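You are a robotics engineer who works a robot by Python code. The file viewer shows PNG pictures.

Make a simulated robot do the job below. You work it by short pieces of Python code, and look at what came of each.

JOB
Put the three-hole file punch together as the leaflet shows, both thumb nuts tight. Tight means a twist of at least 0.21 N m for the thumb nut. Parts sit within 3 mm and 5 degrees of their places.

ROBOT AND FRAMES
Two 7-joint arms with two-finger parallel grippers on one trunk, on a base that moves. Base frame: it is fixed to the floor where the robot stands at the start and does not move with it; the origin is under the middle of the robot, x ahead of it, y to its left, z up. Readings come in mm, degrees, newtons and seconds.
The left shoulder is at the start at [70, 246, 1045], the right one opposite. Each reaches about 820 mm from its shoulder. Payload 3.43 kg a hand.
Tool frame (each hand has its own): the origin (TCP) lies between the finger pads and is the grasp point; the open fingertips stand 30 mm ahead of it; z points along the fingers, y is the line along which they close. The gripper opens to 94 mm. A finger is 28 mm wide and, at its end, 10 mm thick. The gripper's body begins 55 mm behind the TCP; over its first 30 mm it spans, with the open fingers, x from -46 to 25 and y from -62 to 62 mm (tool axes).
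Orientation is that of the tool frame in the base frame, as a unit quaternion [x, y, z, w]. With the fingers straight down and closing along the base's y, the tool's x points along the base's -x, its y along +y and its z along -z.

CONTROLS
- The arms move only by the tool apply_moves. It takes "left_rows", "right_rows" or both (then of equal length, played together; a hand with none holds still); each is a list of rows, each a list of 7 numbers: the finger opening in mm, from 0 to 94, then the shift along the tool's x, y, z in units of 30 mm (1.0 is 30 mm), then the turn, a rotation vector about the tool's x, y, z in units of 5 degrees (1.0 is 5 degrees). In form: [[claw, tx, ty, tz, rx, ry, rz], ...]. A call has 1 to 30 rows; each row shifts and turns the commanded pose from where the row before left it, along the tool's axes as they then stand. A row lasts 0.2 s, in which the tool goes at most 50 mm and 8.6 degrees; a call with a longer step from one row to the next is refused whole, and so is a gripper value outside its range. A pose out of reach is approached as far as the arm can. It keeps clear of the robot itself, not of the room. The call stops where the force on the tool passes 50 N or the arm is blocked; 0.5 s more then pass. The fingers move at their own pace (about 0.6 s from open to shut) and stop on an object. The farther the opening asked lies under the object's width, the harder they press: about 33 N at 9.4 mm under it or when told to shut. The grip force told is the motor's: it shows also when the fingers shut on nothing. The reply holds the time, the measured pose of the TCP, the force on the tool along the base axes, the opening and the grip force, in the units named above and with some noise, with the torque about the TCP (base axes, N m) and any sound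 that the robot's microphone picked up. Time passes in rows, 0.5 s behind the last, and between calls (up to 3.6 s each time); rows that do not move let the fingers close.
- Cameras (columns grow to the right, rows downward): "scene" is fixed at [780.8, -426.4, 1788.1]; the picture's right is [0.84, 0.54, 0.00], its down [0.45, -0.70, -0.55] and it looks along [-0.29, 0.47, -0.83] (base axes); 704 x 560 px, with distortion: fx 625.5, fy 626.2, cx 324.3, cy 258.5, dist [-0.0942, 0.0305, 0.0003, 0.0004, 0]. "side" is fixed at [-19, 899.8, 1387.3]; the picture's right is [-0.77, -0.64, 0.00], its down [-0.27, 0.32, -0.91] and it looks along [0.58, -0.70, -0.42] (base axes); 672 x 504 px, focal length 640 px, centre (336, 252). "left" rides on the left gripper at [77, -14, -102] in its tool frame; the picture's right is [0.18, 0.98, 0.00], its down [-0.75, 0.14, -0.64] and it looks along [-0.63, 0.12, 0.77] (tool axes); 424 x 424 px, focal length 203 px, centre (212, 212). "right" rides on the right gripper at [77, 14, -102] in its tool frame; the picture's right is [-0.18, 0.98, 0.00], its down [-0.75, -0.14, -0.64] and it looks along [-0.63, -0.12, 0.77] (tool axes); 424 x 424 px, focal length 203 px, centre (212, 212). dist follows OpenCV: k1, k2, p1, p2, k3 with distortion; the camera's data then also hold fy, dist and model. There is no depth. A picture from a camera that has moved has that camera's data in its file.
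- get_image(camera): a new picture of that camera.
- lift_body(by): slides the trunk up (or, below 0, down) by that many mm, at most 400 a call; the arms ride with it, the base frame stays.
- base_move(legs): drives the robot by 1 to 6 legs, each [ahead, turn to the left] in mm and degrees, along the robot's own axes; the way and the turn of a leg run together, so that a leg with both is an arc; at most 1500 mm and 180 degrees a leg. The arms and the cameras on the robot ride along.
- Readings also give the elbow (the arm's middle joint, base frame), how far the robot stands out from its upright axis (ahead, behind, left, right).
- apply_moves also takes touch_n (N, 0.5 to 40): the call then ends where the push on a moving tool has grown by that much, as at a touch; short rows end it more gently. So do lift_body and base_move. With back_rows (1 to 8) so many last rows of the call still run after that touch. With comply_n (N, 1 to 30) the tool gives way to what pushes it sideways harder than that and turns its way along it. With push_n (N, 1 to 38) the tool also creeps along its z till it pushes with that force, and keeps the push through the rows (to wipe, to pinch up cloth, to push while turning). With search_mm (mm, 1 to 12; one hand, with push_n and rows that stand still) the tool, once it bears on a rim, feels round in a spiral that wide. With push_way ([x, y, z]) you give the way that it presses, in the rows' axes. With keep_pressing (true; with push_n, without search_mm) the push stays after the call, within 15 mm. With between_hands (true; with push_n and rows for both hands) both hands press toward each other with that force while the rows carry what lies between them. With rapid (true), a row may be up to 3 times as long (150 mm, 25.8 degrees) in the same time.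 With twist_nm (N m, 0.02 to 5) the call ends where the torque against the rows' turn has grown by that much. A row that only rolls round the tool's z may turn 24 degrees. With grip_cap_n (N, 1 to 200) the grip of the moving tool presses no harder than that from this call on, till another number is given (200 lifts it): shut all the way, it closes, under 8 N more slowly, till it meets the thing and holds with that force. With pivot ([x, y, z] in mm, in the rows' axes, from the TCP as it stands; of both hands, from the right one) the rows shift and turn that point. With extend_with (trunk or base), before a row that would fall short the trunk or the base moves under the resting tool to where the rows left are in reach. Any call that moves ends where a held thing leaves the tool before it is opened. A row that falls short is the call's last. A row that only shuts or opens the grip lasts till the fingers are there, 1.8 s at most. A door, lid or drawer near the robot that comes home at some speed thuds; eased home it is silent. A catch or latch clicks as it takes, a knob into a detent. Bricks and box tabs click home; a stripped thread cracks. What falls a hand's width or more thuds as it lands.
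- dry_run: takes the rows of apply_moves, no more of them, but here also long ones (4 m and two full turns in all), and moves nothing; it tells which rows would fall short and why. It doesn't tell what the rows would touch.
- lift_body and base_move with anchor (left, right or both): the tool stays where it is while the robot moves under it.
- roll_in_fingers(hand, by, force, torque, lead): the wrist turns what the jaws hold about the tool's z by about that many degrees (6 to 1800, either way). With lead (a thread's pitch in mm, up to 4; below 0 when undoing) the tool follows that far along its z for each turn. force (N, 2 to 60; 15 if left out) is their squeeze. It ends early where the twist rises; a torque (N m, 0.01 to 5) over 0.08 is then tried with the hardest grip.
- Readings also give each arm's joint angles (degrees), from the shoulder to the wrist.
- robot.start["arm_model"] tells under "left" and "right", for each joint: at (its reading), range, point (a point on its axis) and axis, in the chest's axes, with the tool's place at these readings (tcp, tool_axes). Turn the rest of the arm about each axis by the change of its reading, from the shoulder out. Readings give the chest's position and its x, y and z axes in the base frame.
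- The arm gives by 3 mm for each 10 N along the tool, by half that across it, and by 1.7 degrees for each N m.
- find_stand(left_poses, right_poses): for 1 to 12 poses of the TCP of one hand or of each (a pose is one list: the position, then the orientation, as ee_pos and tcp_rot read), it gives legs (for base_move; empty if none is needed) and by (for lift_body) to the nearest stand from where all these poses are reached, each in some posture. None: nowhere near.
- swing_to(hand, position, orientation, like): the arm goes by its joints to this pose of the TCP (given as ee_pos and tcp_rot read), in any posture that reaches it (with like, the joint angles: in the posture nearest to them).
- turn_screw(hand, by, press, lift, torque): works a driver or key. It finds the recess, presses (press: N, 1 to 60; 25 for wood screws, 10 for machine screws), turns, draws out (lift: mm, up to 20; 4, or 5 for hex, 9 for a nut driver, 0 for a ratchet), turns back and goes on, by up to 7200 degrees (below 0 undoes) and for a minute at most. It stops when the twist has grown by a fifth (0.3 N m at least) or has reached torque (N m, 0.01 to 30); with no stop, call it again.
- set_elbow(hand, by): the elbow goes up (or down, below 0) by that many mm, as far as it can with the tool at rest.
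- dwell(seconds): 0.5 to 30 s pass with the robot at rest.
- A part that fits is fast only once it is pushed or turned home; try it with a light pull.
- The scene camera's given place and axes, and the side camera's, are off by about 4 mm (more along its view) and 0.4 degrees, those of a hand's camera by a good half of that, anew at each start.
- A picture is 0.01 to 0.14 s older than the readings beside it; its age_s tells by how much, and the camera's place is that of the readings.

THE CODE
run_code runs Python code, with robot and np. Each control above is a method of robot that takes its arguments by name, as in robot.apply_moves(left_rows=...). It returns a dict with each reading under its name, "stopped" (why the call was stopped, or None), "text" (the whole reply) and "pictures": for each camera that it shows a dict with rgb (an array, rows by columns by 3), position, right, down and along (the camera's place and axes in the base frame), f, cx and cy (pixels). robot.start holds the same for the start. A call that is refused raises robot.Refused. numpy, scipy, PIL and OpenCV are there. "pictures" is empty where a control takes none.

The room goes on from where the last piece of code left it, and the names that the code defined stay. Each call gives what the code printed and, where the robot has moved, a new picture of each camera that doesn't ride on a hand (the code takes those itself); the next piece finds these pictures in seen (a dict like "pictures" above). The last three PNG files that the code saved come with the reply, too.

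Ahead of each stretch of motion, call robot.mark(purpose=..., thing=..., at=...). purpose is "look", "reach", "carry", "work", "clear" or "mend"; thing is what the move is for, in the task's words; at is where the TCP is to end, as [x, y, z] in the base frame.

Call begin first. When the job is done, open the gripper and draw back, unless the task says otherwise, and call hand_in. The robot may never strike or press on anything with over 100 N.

Request:
begin()

```text
The code runs in /workdir/runs/start0.
time: 0.0
left_ee_pos: [472.2, 83.7, 1139.6]
left_tcp_rot: [0.0, 1.0, 0.0, -0.001]
left_force: [0.3, -0.6, -0.1]
left_ft_torque: [0.05, 0.02, 0.0]
left_width: 94.3
left_grip_force: 0.0
left_joint angles: [161.7, 5.2, 34.0, 79.5, 19.6, -106.6, 65.9]
left_elbow: [184.6, 259.3, 1312.6]
right_ee_pos: [241.9, -166.0, 1199.9]
right_tcp_rot: [0.001, 1.0, 0.0, 0.0]
right_force: [0.4, -0.2, 0.7]
right_ft_torque: [0.04, -0.01, -0.02]
right_width: 94.1
right_grip_force: 0.1
right_joint angles: [150.8, 50.3, 93.1, 113.3, 85.6, 153.3, -165.8]
right_elbow: [171.2, -448.1, 1224.6]
trunk travel left (down, up): [-625.0, 215.0]
robot x, y, heading: [-0.9, 0.4, 0.3]
stands out: [530.0, 272.0, 327.0, 516.0]
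chest position: [1.5, -0.6, 1043.3]
chest axes: [[1.0, 0.0, -0.0001], [0.0, 1.0, 0.0001], [0.0001, -0.0001, 1.0]]
at 0 s; pictures: scene, side
```

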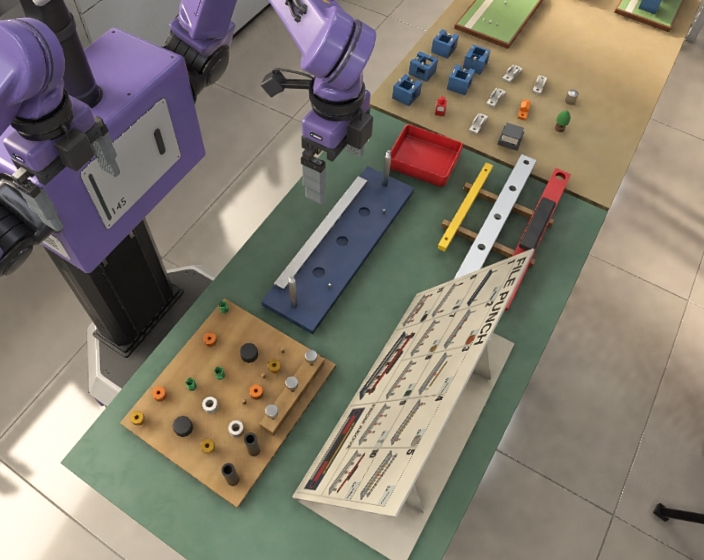

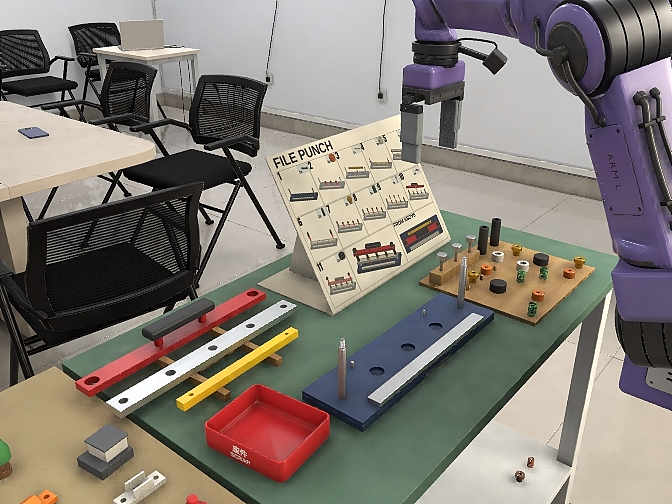

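```python
from PIL import Image
import cv2, os
print(robot.start.keys())
print({k:(v if k!='pictures' else None) for k,v in robot.start.items()})
pics={}
for c in ['scene','side','left','right']:
    r=robot.get_image(camera=c)
    pics[c]=r['pictures'][c]
    print(c,{k:v for k,v in pics[c].items() if k!='rgb'})
def save(a,name,s=1,box=None):
    if box is not None: a=a[box[1]:box[3],box[0]:box[2]]
    if s!=1: a=cv2.resize(a,None,fx=s,fy=s,interpolation=cv2.INTER_CUBIC)
    Image.fromarray(a).save(name)
save(pics['left']['rgb'],'l0.png',2)
save(pics['right']['rgb'],'r0.png',2)
save(pics['side']['rgb'],'s0.png',5,(255,105,465,325))
```

```text
dict_keys(['stopped', 'text', 'time', 'left_ee_pos', 'left_tcp_rot', 'left_force', 'left_ft_torque', 'left_width', 'left_grip_force', 'left_joint angles', 'left_elbow', 'right_ee_pos', 'right_tcp_rot', 'right_force', 'right_ft_torque', 'right_width', 'right_grip_force', 'right_joint angles', 'right_elbow', 'trunk travel left (down, up)', 'robot x, y, heading', 'stands out', 'chest position', 'chest axes', 'pictures', 'arm_model'])
{'stopped': None, 'text': 'time: 0.0\nleft_ee_pos: [472.2, 83.7, 1139.6]\nleft_tcp_rot: [0.0, 1.0, 0.0, -0.001]\nleft_force: [0.3, -0.6, -0.1]\nleft_ft_torque: [0.05, 0.02, 0.0]\nleft_width: 94.3\nleft_grip_force: 0.0\nleft_joint angles: [161.7, 5.2, 34.0, 79.5, 19.6, -106.6, 65.9]\nleft_elbow: [184.6, 259.3, 1312.6]\nright_ee_pos: [241.9, -166.0, 1199.9]\nright_tcp_rot: [0.001, 1.0, 0.0, 0.0]\nright_force: [0.4, -0.2, 0.7]\nright_ft_torque: [0.04, -0.01, -0.02]\nright_width: 94.1\nright_grip_force: 0.1\nright_joint angles: [150.8, 50.3, 93.1, 113.3, 85.6, 153.3, -165.8]\nright_elbow: [171.2, -448.1, 1224.6]\ntrunk travel left (down, up): [-625.0, 215.0]\nrobot x, y, heading: [-0.9, 0.4, 0.3]\nstands out: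 [530.0, 272.0, 327.0, 516.0]\nchest position: [1.5, -0.6, 1043.3]\nchest axes: [[1.0, 0.0, -0.0001], [0.0, 1.0, 0.0001], [0.0001, -0.0001, 1.0]]', 'time': 0.0, 'left_ee_pos': [472.2, 83.7, 1139.6], 'left_tcp_rot': [0.0, 1.0, 0.0, -0.001], 'left_force': [0.3, -0.6, -0.1], 'left_ft_torque': [0.05, 0.02, 0.0], 'left_width': 94.3, 'left_grip_force': 0.0, 'left_joint angles': [161.7, 5.2, 34.0, 79.5, 19.6, -106.6, 65.9], 'left_elbow': [184.6, 259.3, 1312.6], 'right_ee_pos': [241.9, -166.0, 1199.9], 'right_tcp_rot': [0.001, 1.0, 0.0, 0.0], 'right_force': [0.4, -0.2, 0.7], 'right_ft_torque': [0.04, -0.01, -0.02], 'right_width': 94.1, 'right_grip_force': 0.1, 'right_joint angles': [150.8, 50.3, 93.1, 113.3, 85.6, 153.3, -165.8], 'right_elbow': [171.2, -448.1, 1224.6], 'trunk travel left (down, up)': [-625.0, 215.0], 'robot x, y, heading': [-0.9, 0.4, 0.3], 'stands out': [530.0, 272.0, 327.0, 516.0], 'chest position': [1.5, -0.6, 1043.3], 'chest axes': [[1.0, 0.0, -0.0001], [0.0, 1.0, 0.0001], [0.0001, -0.0001, 1.0]], 'pictures': None, 'arm_model': {'left': {'at': [161.75, 5.18, 33.96, 79.5, 19.59, -106.57, 65.91], 'range': [[-66.0, 170.0], [-23.0, 147.0], [-147.0, 147.0], [2.0, 144.0], [-164.0, 164.0], [-164.0, 164.0], [-172.0, 172.0]], 'point': [[69.9, 177.2, 0.1], [69.9, 246.4, 0.1], [97.0, 254.2, 82.2], [184.0, 256.0, 267.6], [279.4, 204.9, 292.5], [472.0, 84.2, 284.3], [472.1, 84.2, 229.3]], 'axis': [[0.0, -1.0, 0.0001], [-0.9497, 0.0, 0.3131], [-0.3119, -0.0904, -0.9458], [0.507, 0.8261, -0.2461], [-0.8469, 0.5305, 0.0359], [-0.7907, -0.3534, 0.4999], [-0.0004, 0.0002, 1.0]], 'slides': [False, False, False, False, False, False, False], 'tcp': [472.1, 84.2, 94.3], 'tool_axes': [[-1.0, -0.0001, -0.0004], [-0.0001, 1.0, -0.0002], [0.0004, -0.0002, -1.0]]}, 'right': {'at': [150.75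, 50.32, 93.09, 113.32, 85.6, 153.28, -165.78], 'range': [[-66.0, 170.0], [-23.0, 147.0], [-147.0, 147.0], [2.0, 144.0], [-164.0, 164.0], [-164.0, 164.0], [-172.0, 172.0]], 'point': [[69.9, -177.0, 0.1], [69.9, -246.2, 0.1], [97.0, -313.0, 48.5], [170.0, -450.1, 182.1], [201.4, -368.3, 250.3], [241.9, -165.8, 345.7], [241.8, -165.8, 290.7]], 'axis': [[0.0, -1.0, 0.0001], [0.8726, 0.0, -0.4885], [0.3119, -0.7695, 0.5572], [-0.8915, -0.0343, 0.4517], [0.1781, 0.8902, 0.4192], [-0.2113, 0.8397, -0.5003], [-0.0007, -0.0003, -1.0]], 'slides': [False, False, False, False, False, False, False], 'tcp': [241.7, -165.9, 155.7], 'tool_axes': [[-1.0, 0.0021, 0.0007], [0.0021, 1.0, -0.0003], [-0.0007, -0.0003, -1.0]]}}}
scene {'position': array([ 780.8, -426.4, 1788.1]), 'right': array([0.8445, 0.5356, 0.    ]), 'down': array([ 0.4471, -0.7048, -0.5508]), 'along': array([-0.295 ,  0.4651, -0.8346]), 'f': 625.5, 'cx': 324.3, 'cy': 258.5, 'fy': 626.2, 'dist': array([-0.0942,  0.0305,  0.0003,  0.0004,  0.    ]), 'model': 'radial', 'age_s': 0.041}
side {'position': array([ -19. ,  899.8, 1387.3]), 'right': array([-0.7666, -0.6421,  0.    ]), 'down': array([-0.2702,  0.3225, -0.9072]), 'along': array([ 0.5825, -0.6955, -0.4207]), 'f': 639.8, 'cx': 336.0, 'cy': 252.0, 'age_s': 0.041}
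left {'position': array([ 395.6,   68.7, 1241.3]), 'right': array([-0.1845,  0.9828,  0.0011]), 'down': array([0.754 , 0.1407, 0.6416]), 'along': array([ 0.6305,  0.1192, -0.767 ]), 'f': 203.3, 'cx': 212.0, 'cy': 212.0, 'age_s': 0.034}
right {'position': array([ 165.2, -151.7, 1303.1]), 'right': array([ 0.1855,  0.9826, -0.0021]), 'down': array([ 0.7535, -0.1409,  0.6422]), 'along': array([ 0.6307, -0.1207, -0.7665]), 'f': 203.3, 'cx': 212.0, 'cy': 212.0, 'age_s': 0.044}
at 0 s; pictures: l0.png, r0.png, s0.png
```

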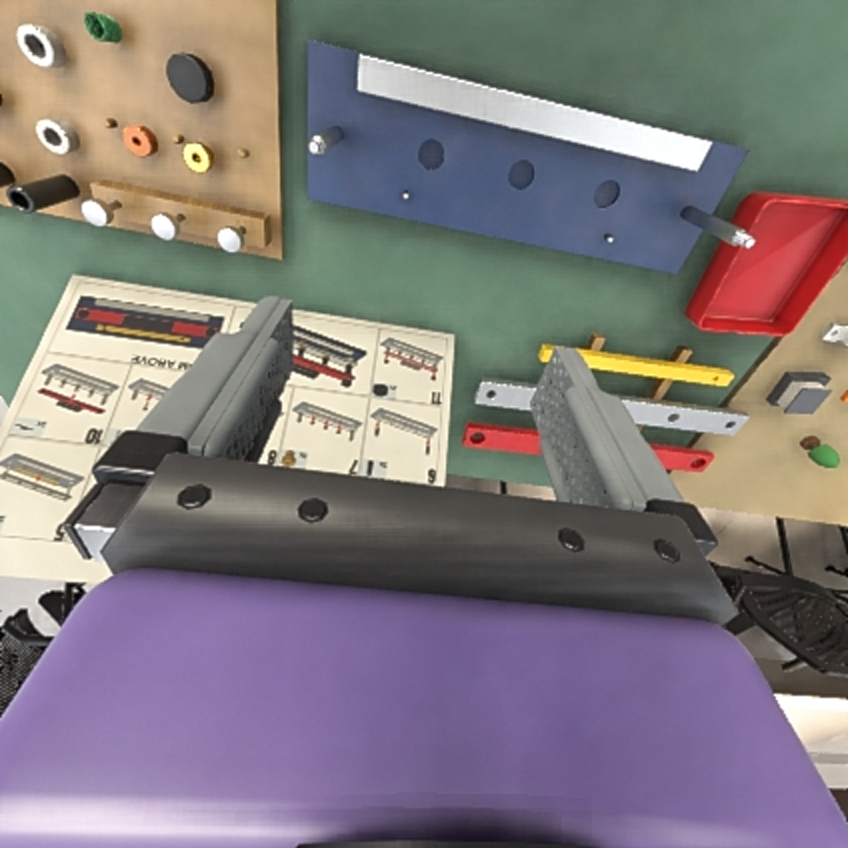

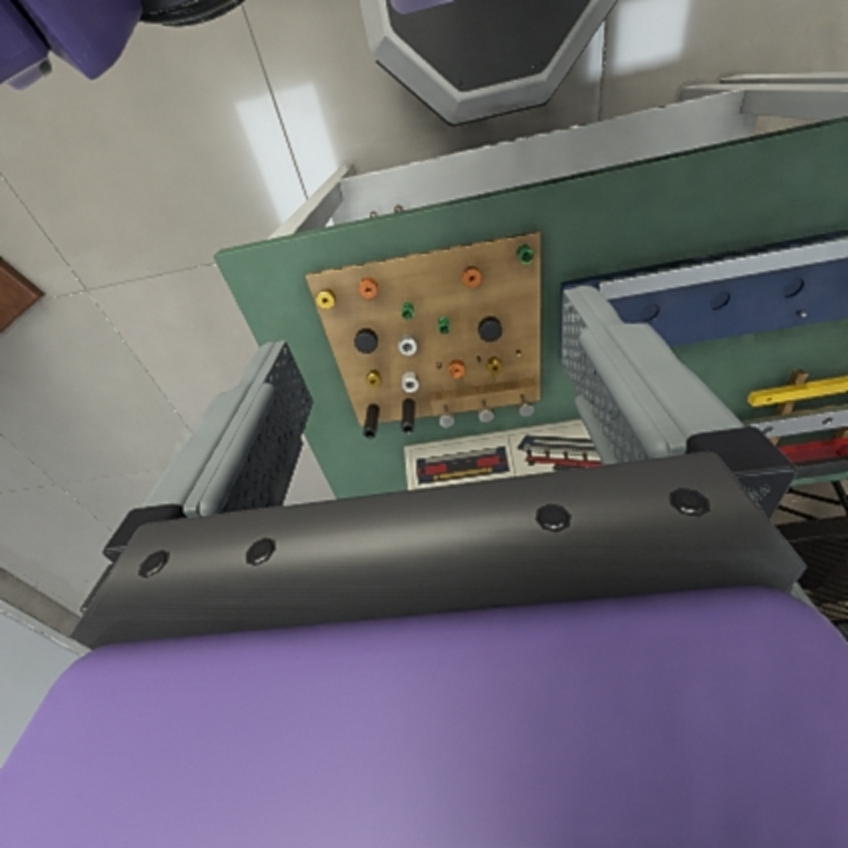

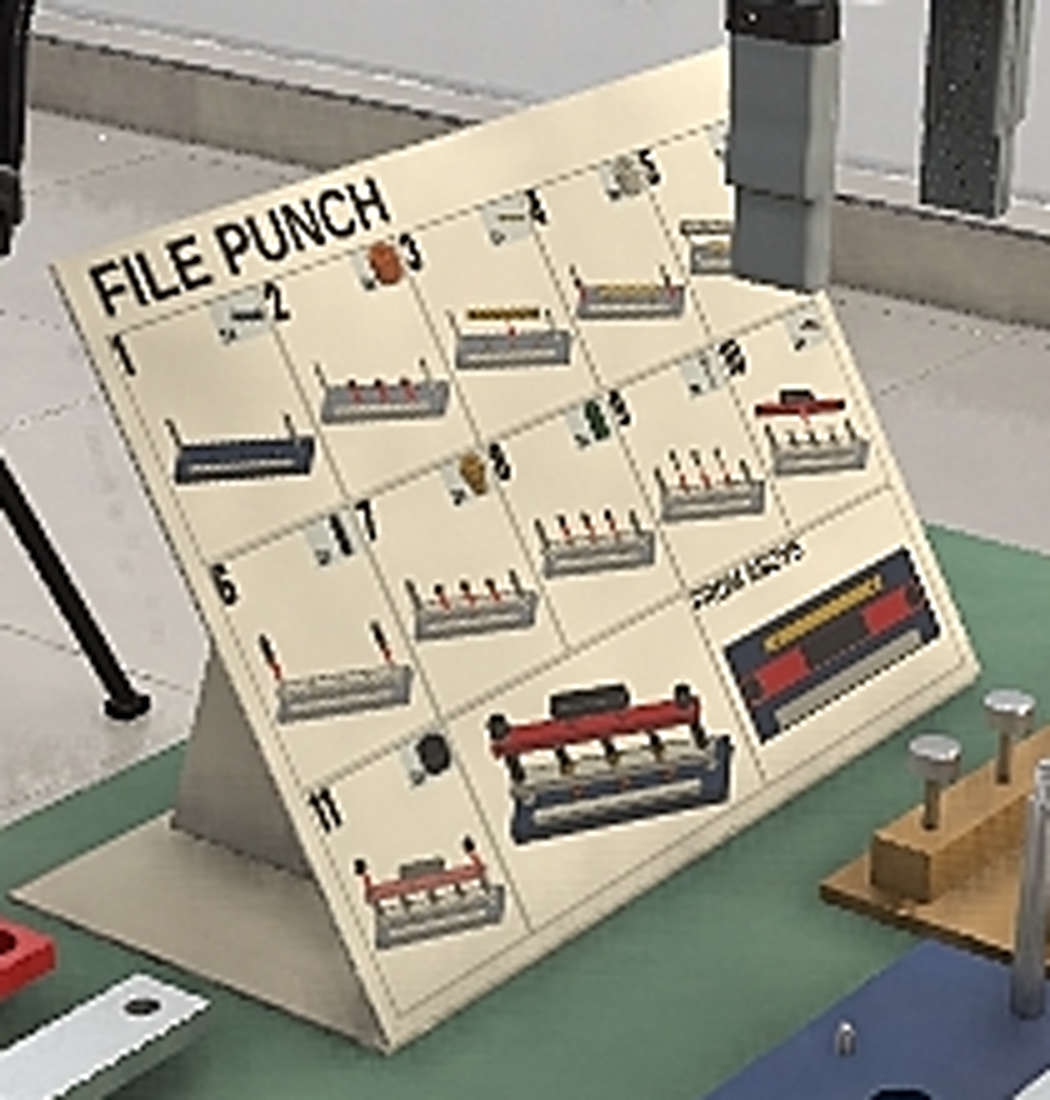

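```python
def grab(c,n=8):
    acc=None
    for i in range(n):
        p=robot.get_image(camera=c)['pictures'][c]
        acc=p['rgb'].astype(np.float32) if acc is None else acc+p['rgb']
    q=dict(p); q['rgb']=np.clip(acc/n+0.5,0,255).astype(np.uint8); q['f32']=acc/n
    return q
P0={c:grab(c,10) for c in ['scene','side','left','right']}
r=robot.get_image(camera='scene'); print(r['text'])
def rect(img,quad,W,H):
    M=cv2.getPerspectiveTransform(np.float32(quad),np.float32([[0,0],[W,0],[W,H],[0,H]]))
    return cv2.warpPerspective(img,M,(W,H),flags=cv2.INTER_LANCZOS4)
save(P0['scene']['rgb'],'sc.png',4,(280,240,540,530))
a=rect(P0['scene']['rgb'],[(532,250),(397,517),(293,496),(417,291)],1500,1000); Image.fromarray(a).save('lf_scene.png')
a=rect(P0['side']['rgb'],[(264.5,157),(408,112),(451,239),(332,315.5)],1500,1000); Image.fromarray(a).save('lf_side.png')
```

```text
taken
at 0 s; pictures: sc.png, lf_scene.png, lf_side.png
```

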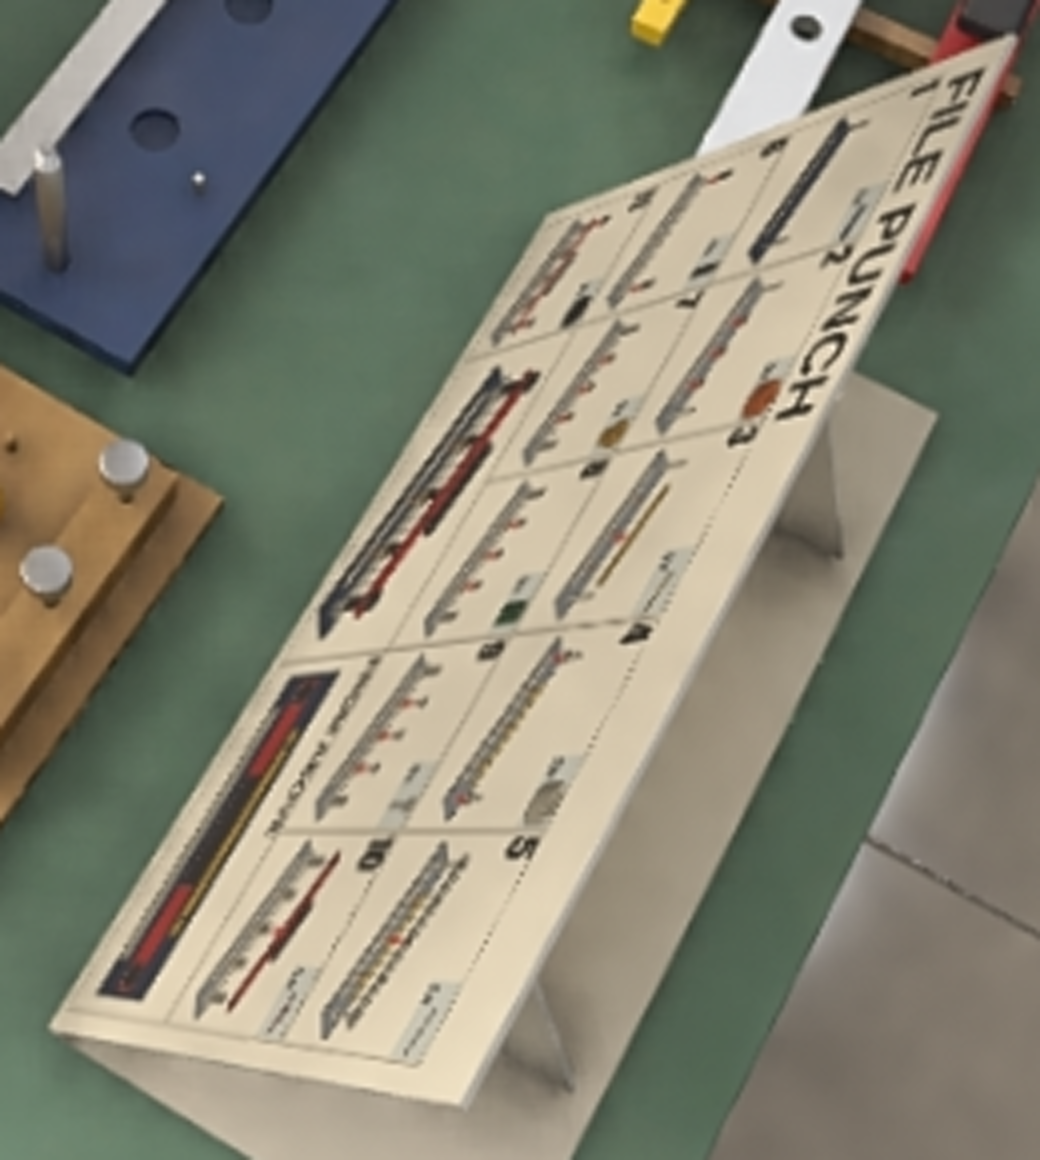

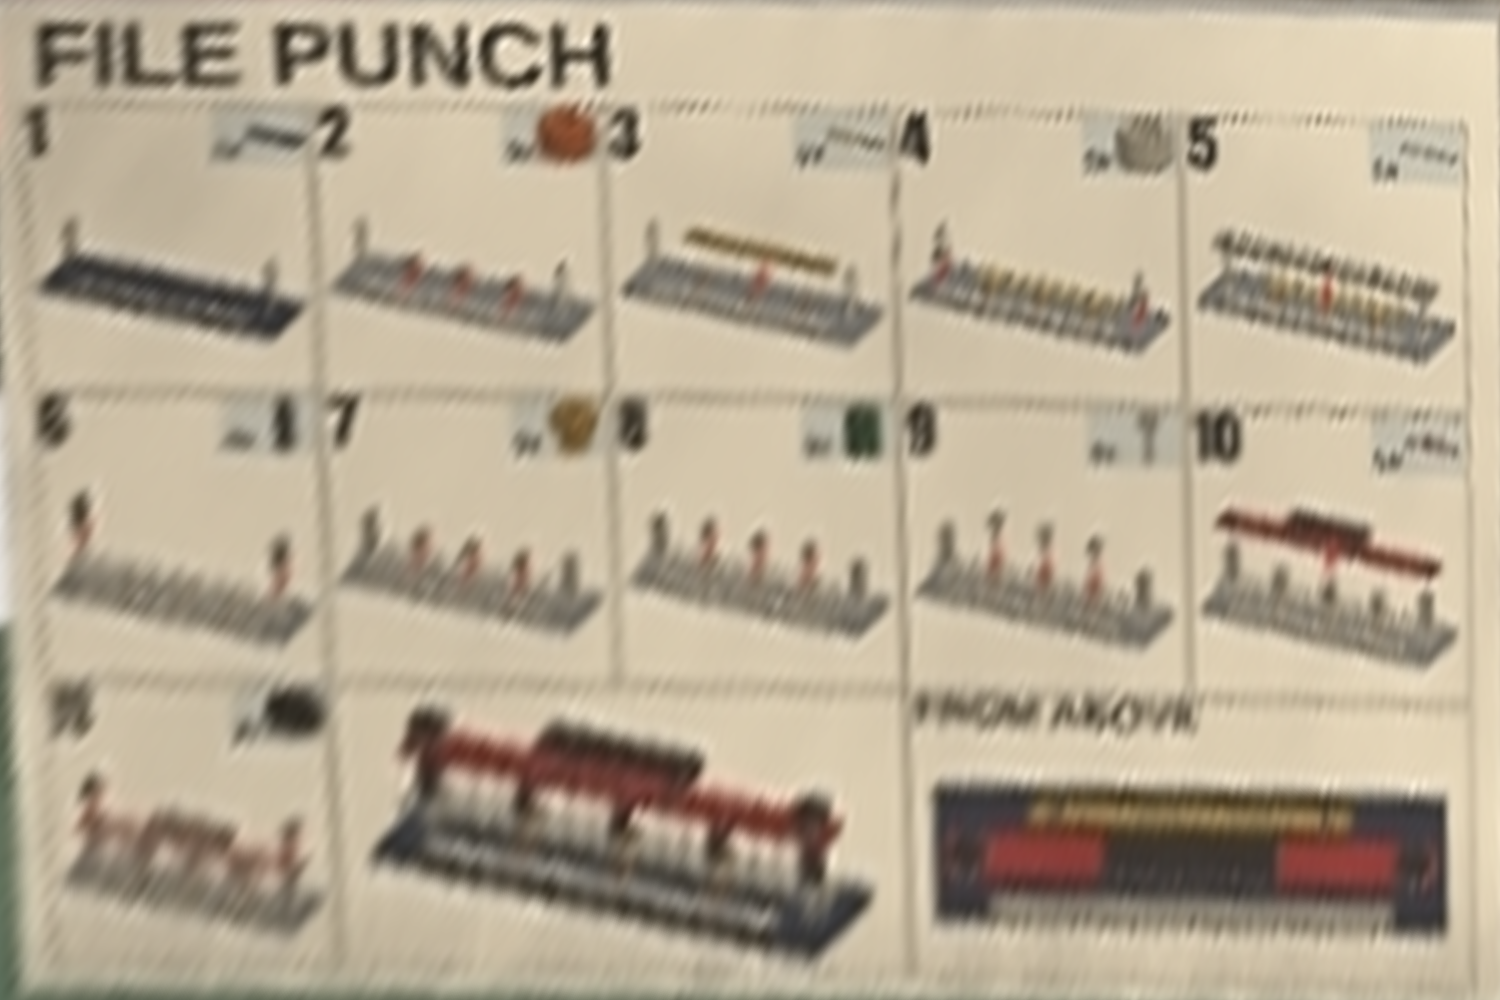

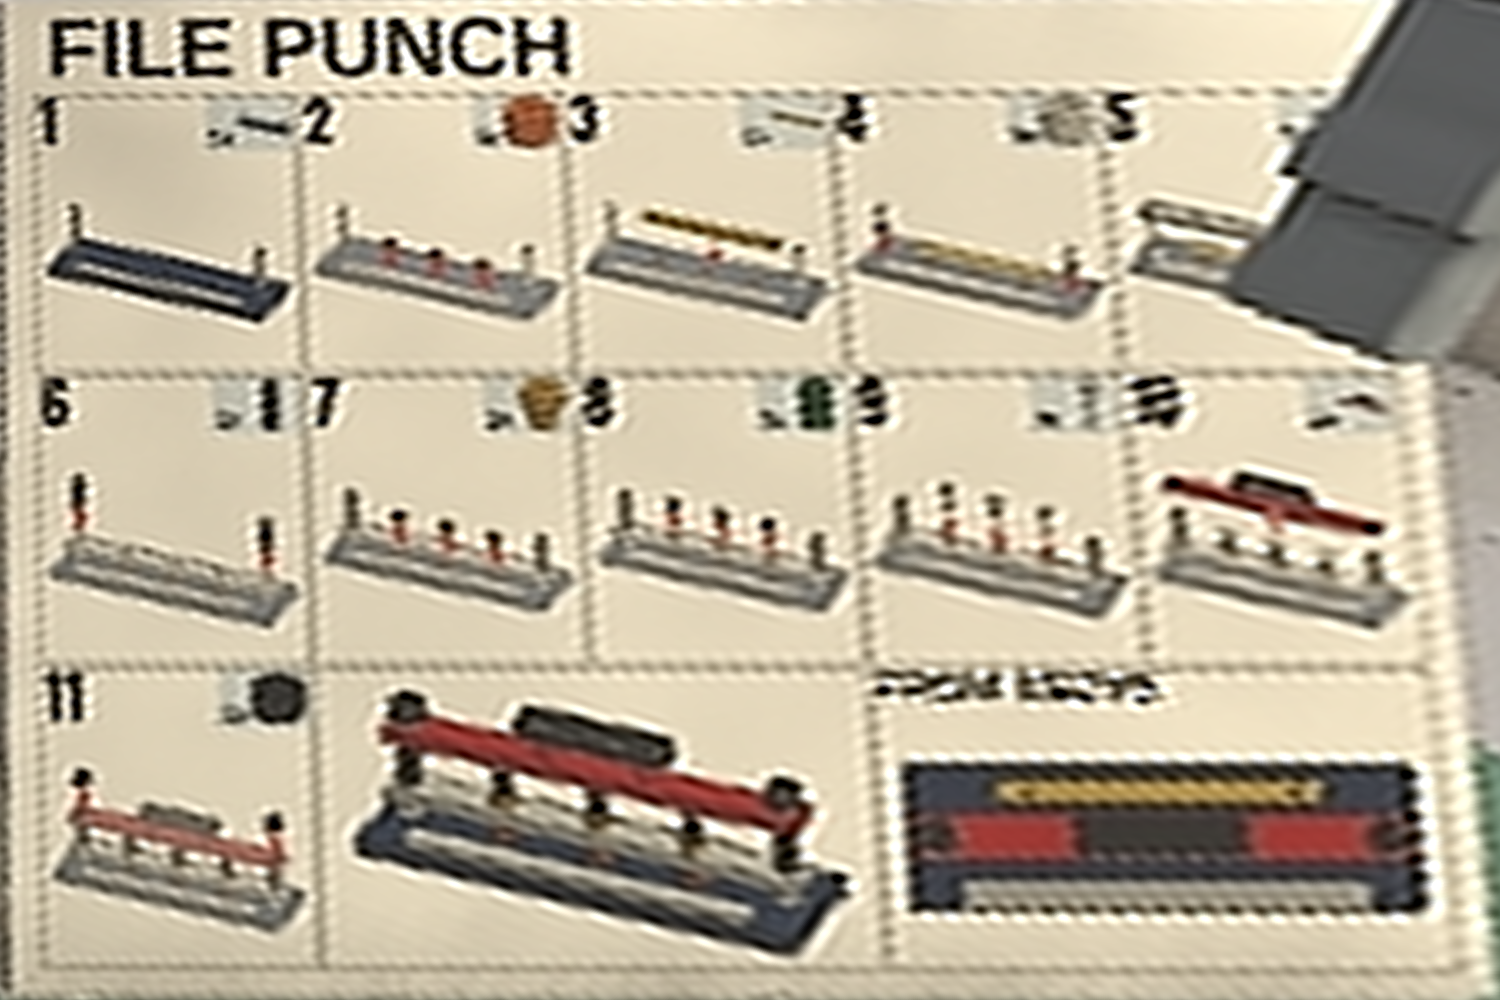

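```python
save(P0['scene']['rgb'],'a.png',5,(110,285,350,515))
save(P0['side']['rgb'],'b.png',7,(410,205,605,335))
save(P0['left']['rgb'],'c.png',8,(0,0,165,140))
```

```text
at 0 s; pictures: a.png, b.png, c.png
```

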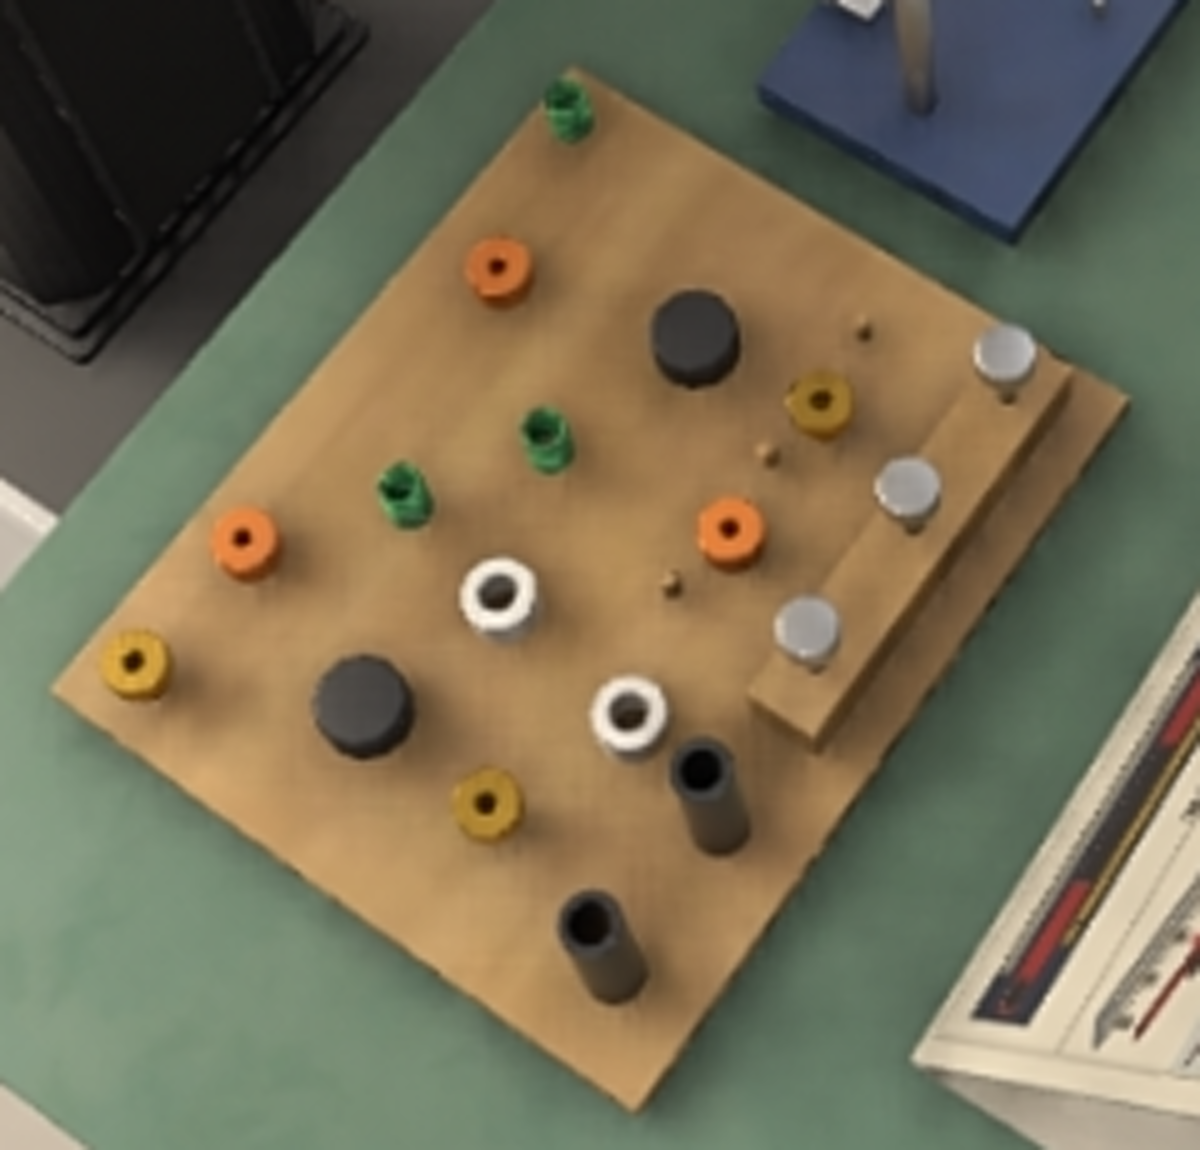

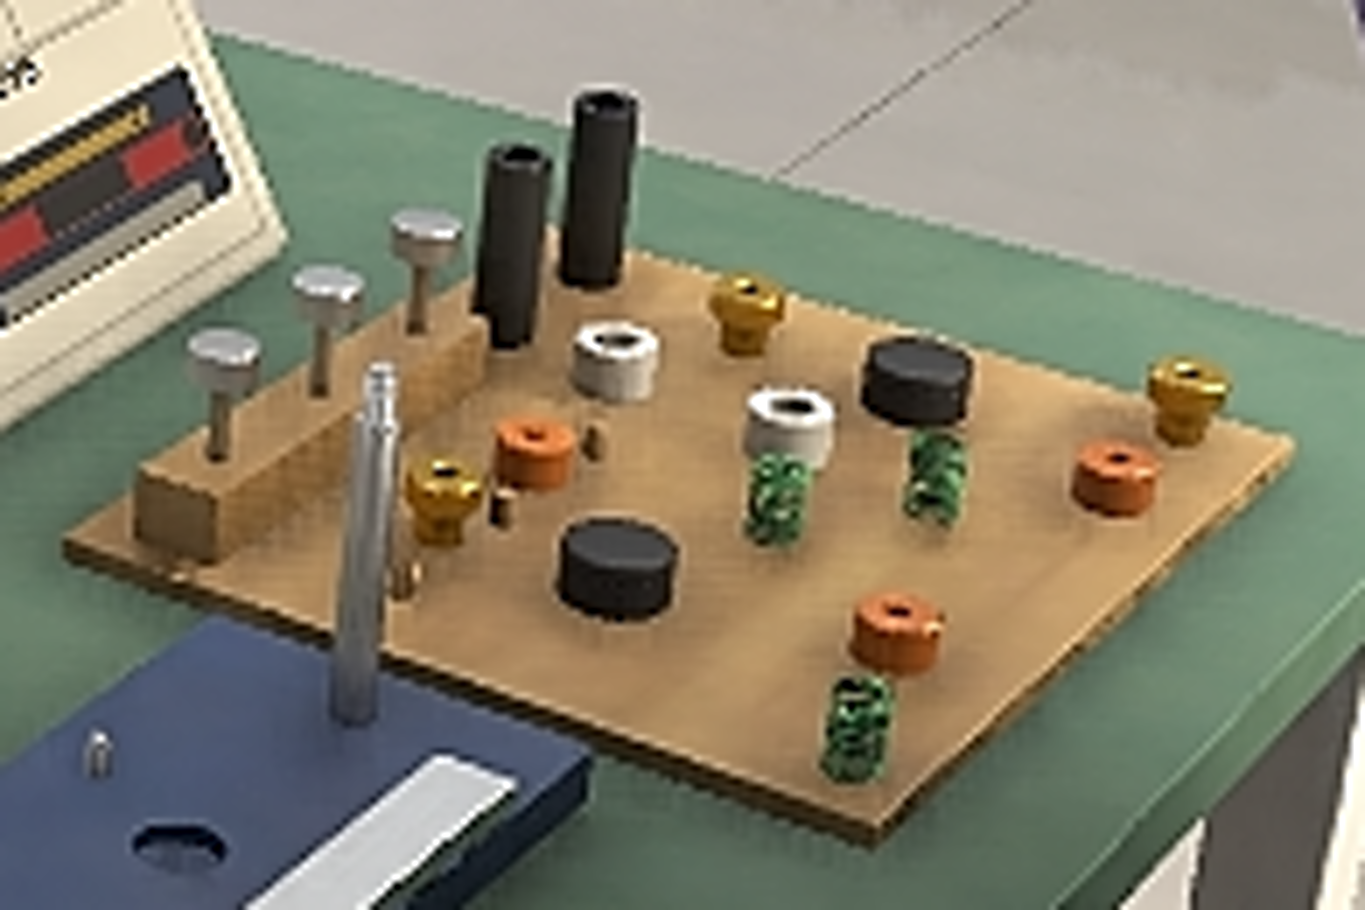

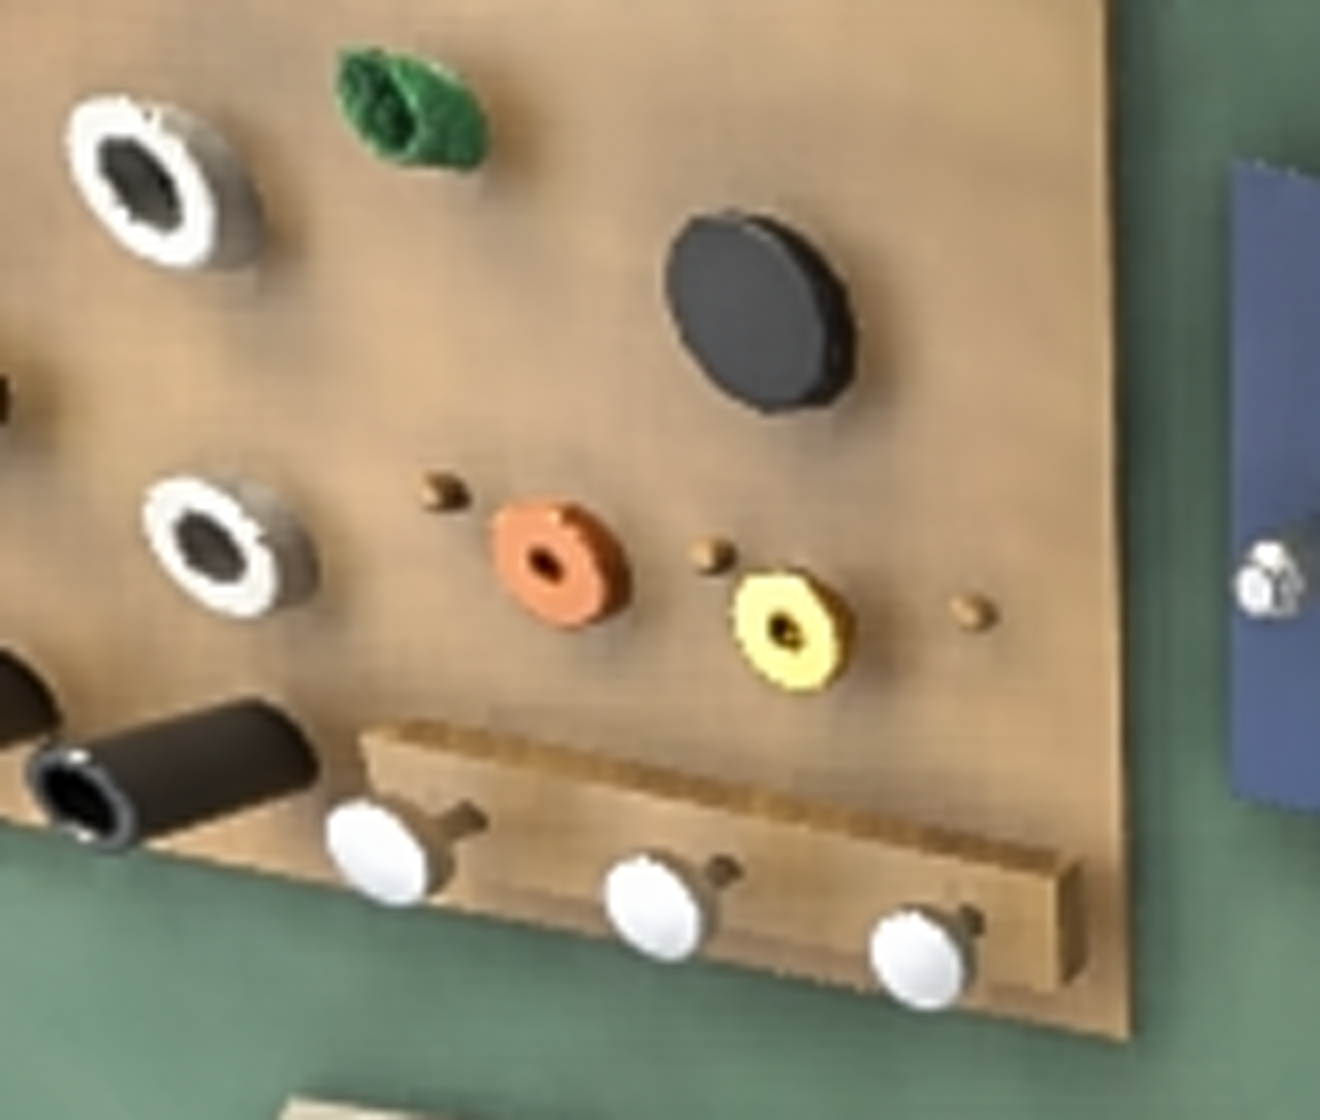

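```python
save(P0['scene']['rgb'],'a.png',6,(250,140,430,340))
save(P0['side']['rgb'],'b.png',6,(290,245,510,440))
save(P0['left']['rgb'],'c.png',6,(145,10,390,150))
```

```text
at 0 s; pictures: a.png, b.png, c.png
```

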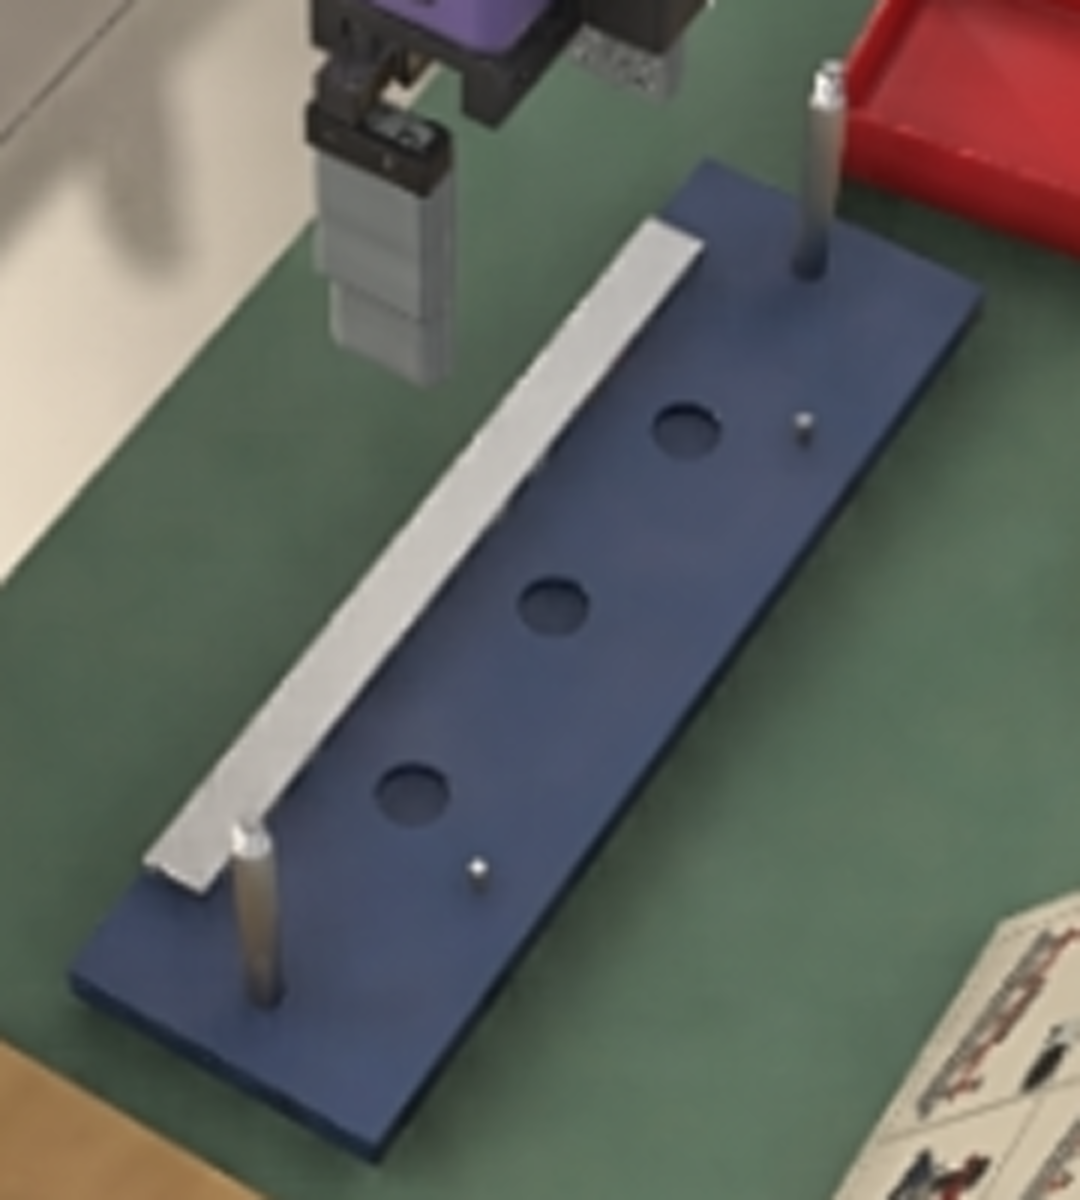

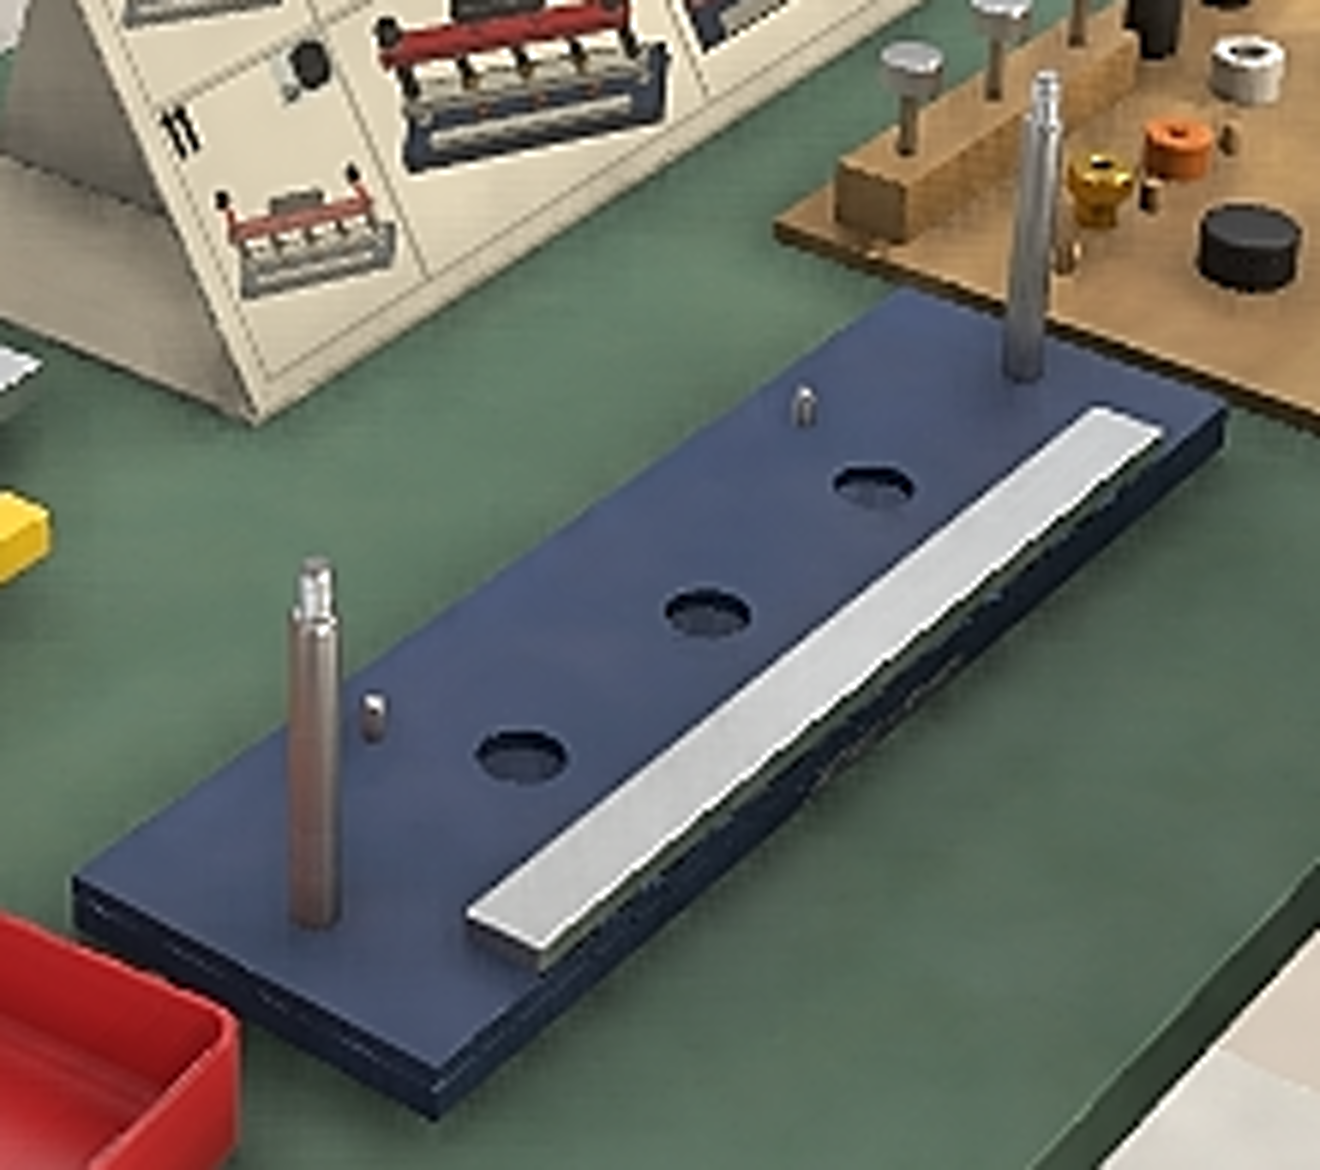

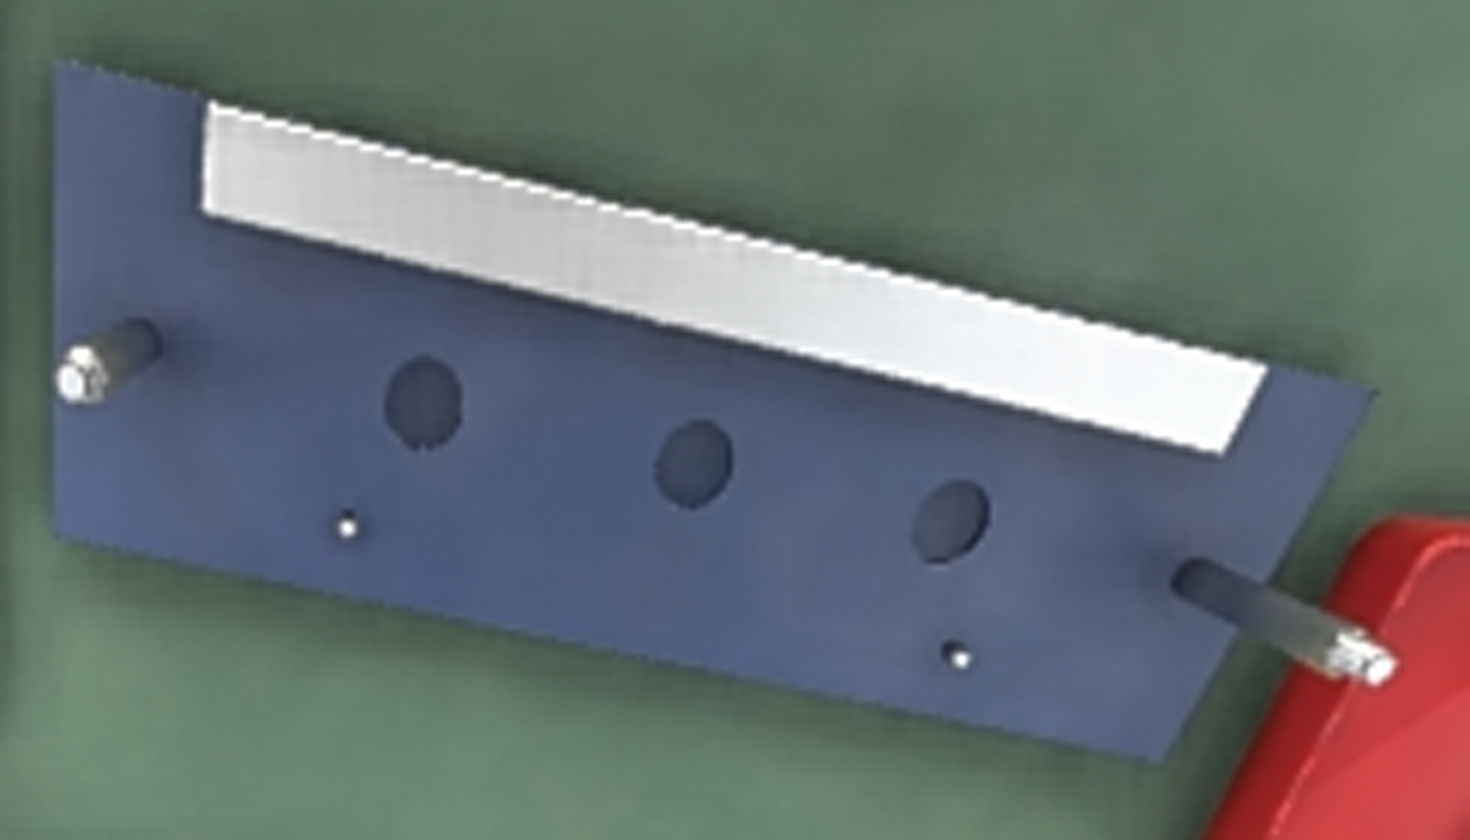

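```python
save(P0['scene']['rgb'],'a.png',7,(425,140,590,315))
save(P0['side']['rgb'],'b.png',6,(65,275,310,425))
save(P0['left']['rgb'],'c.png',8,(220,155,390,250))
```

```text
at 0 s; pictures: a.png, b.png, c.png
```

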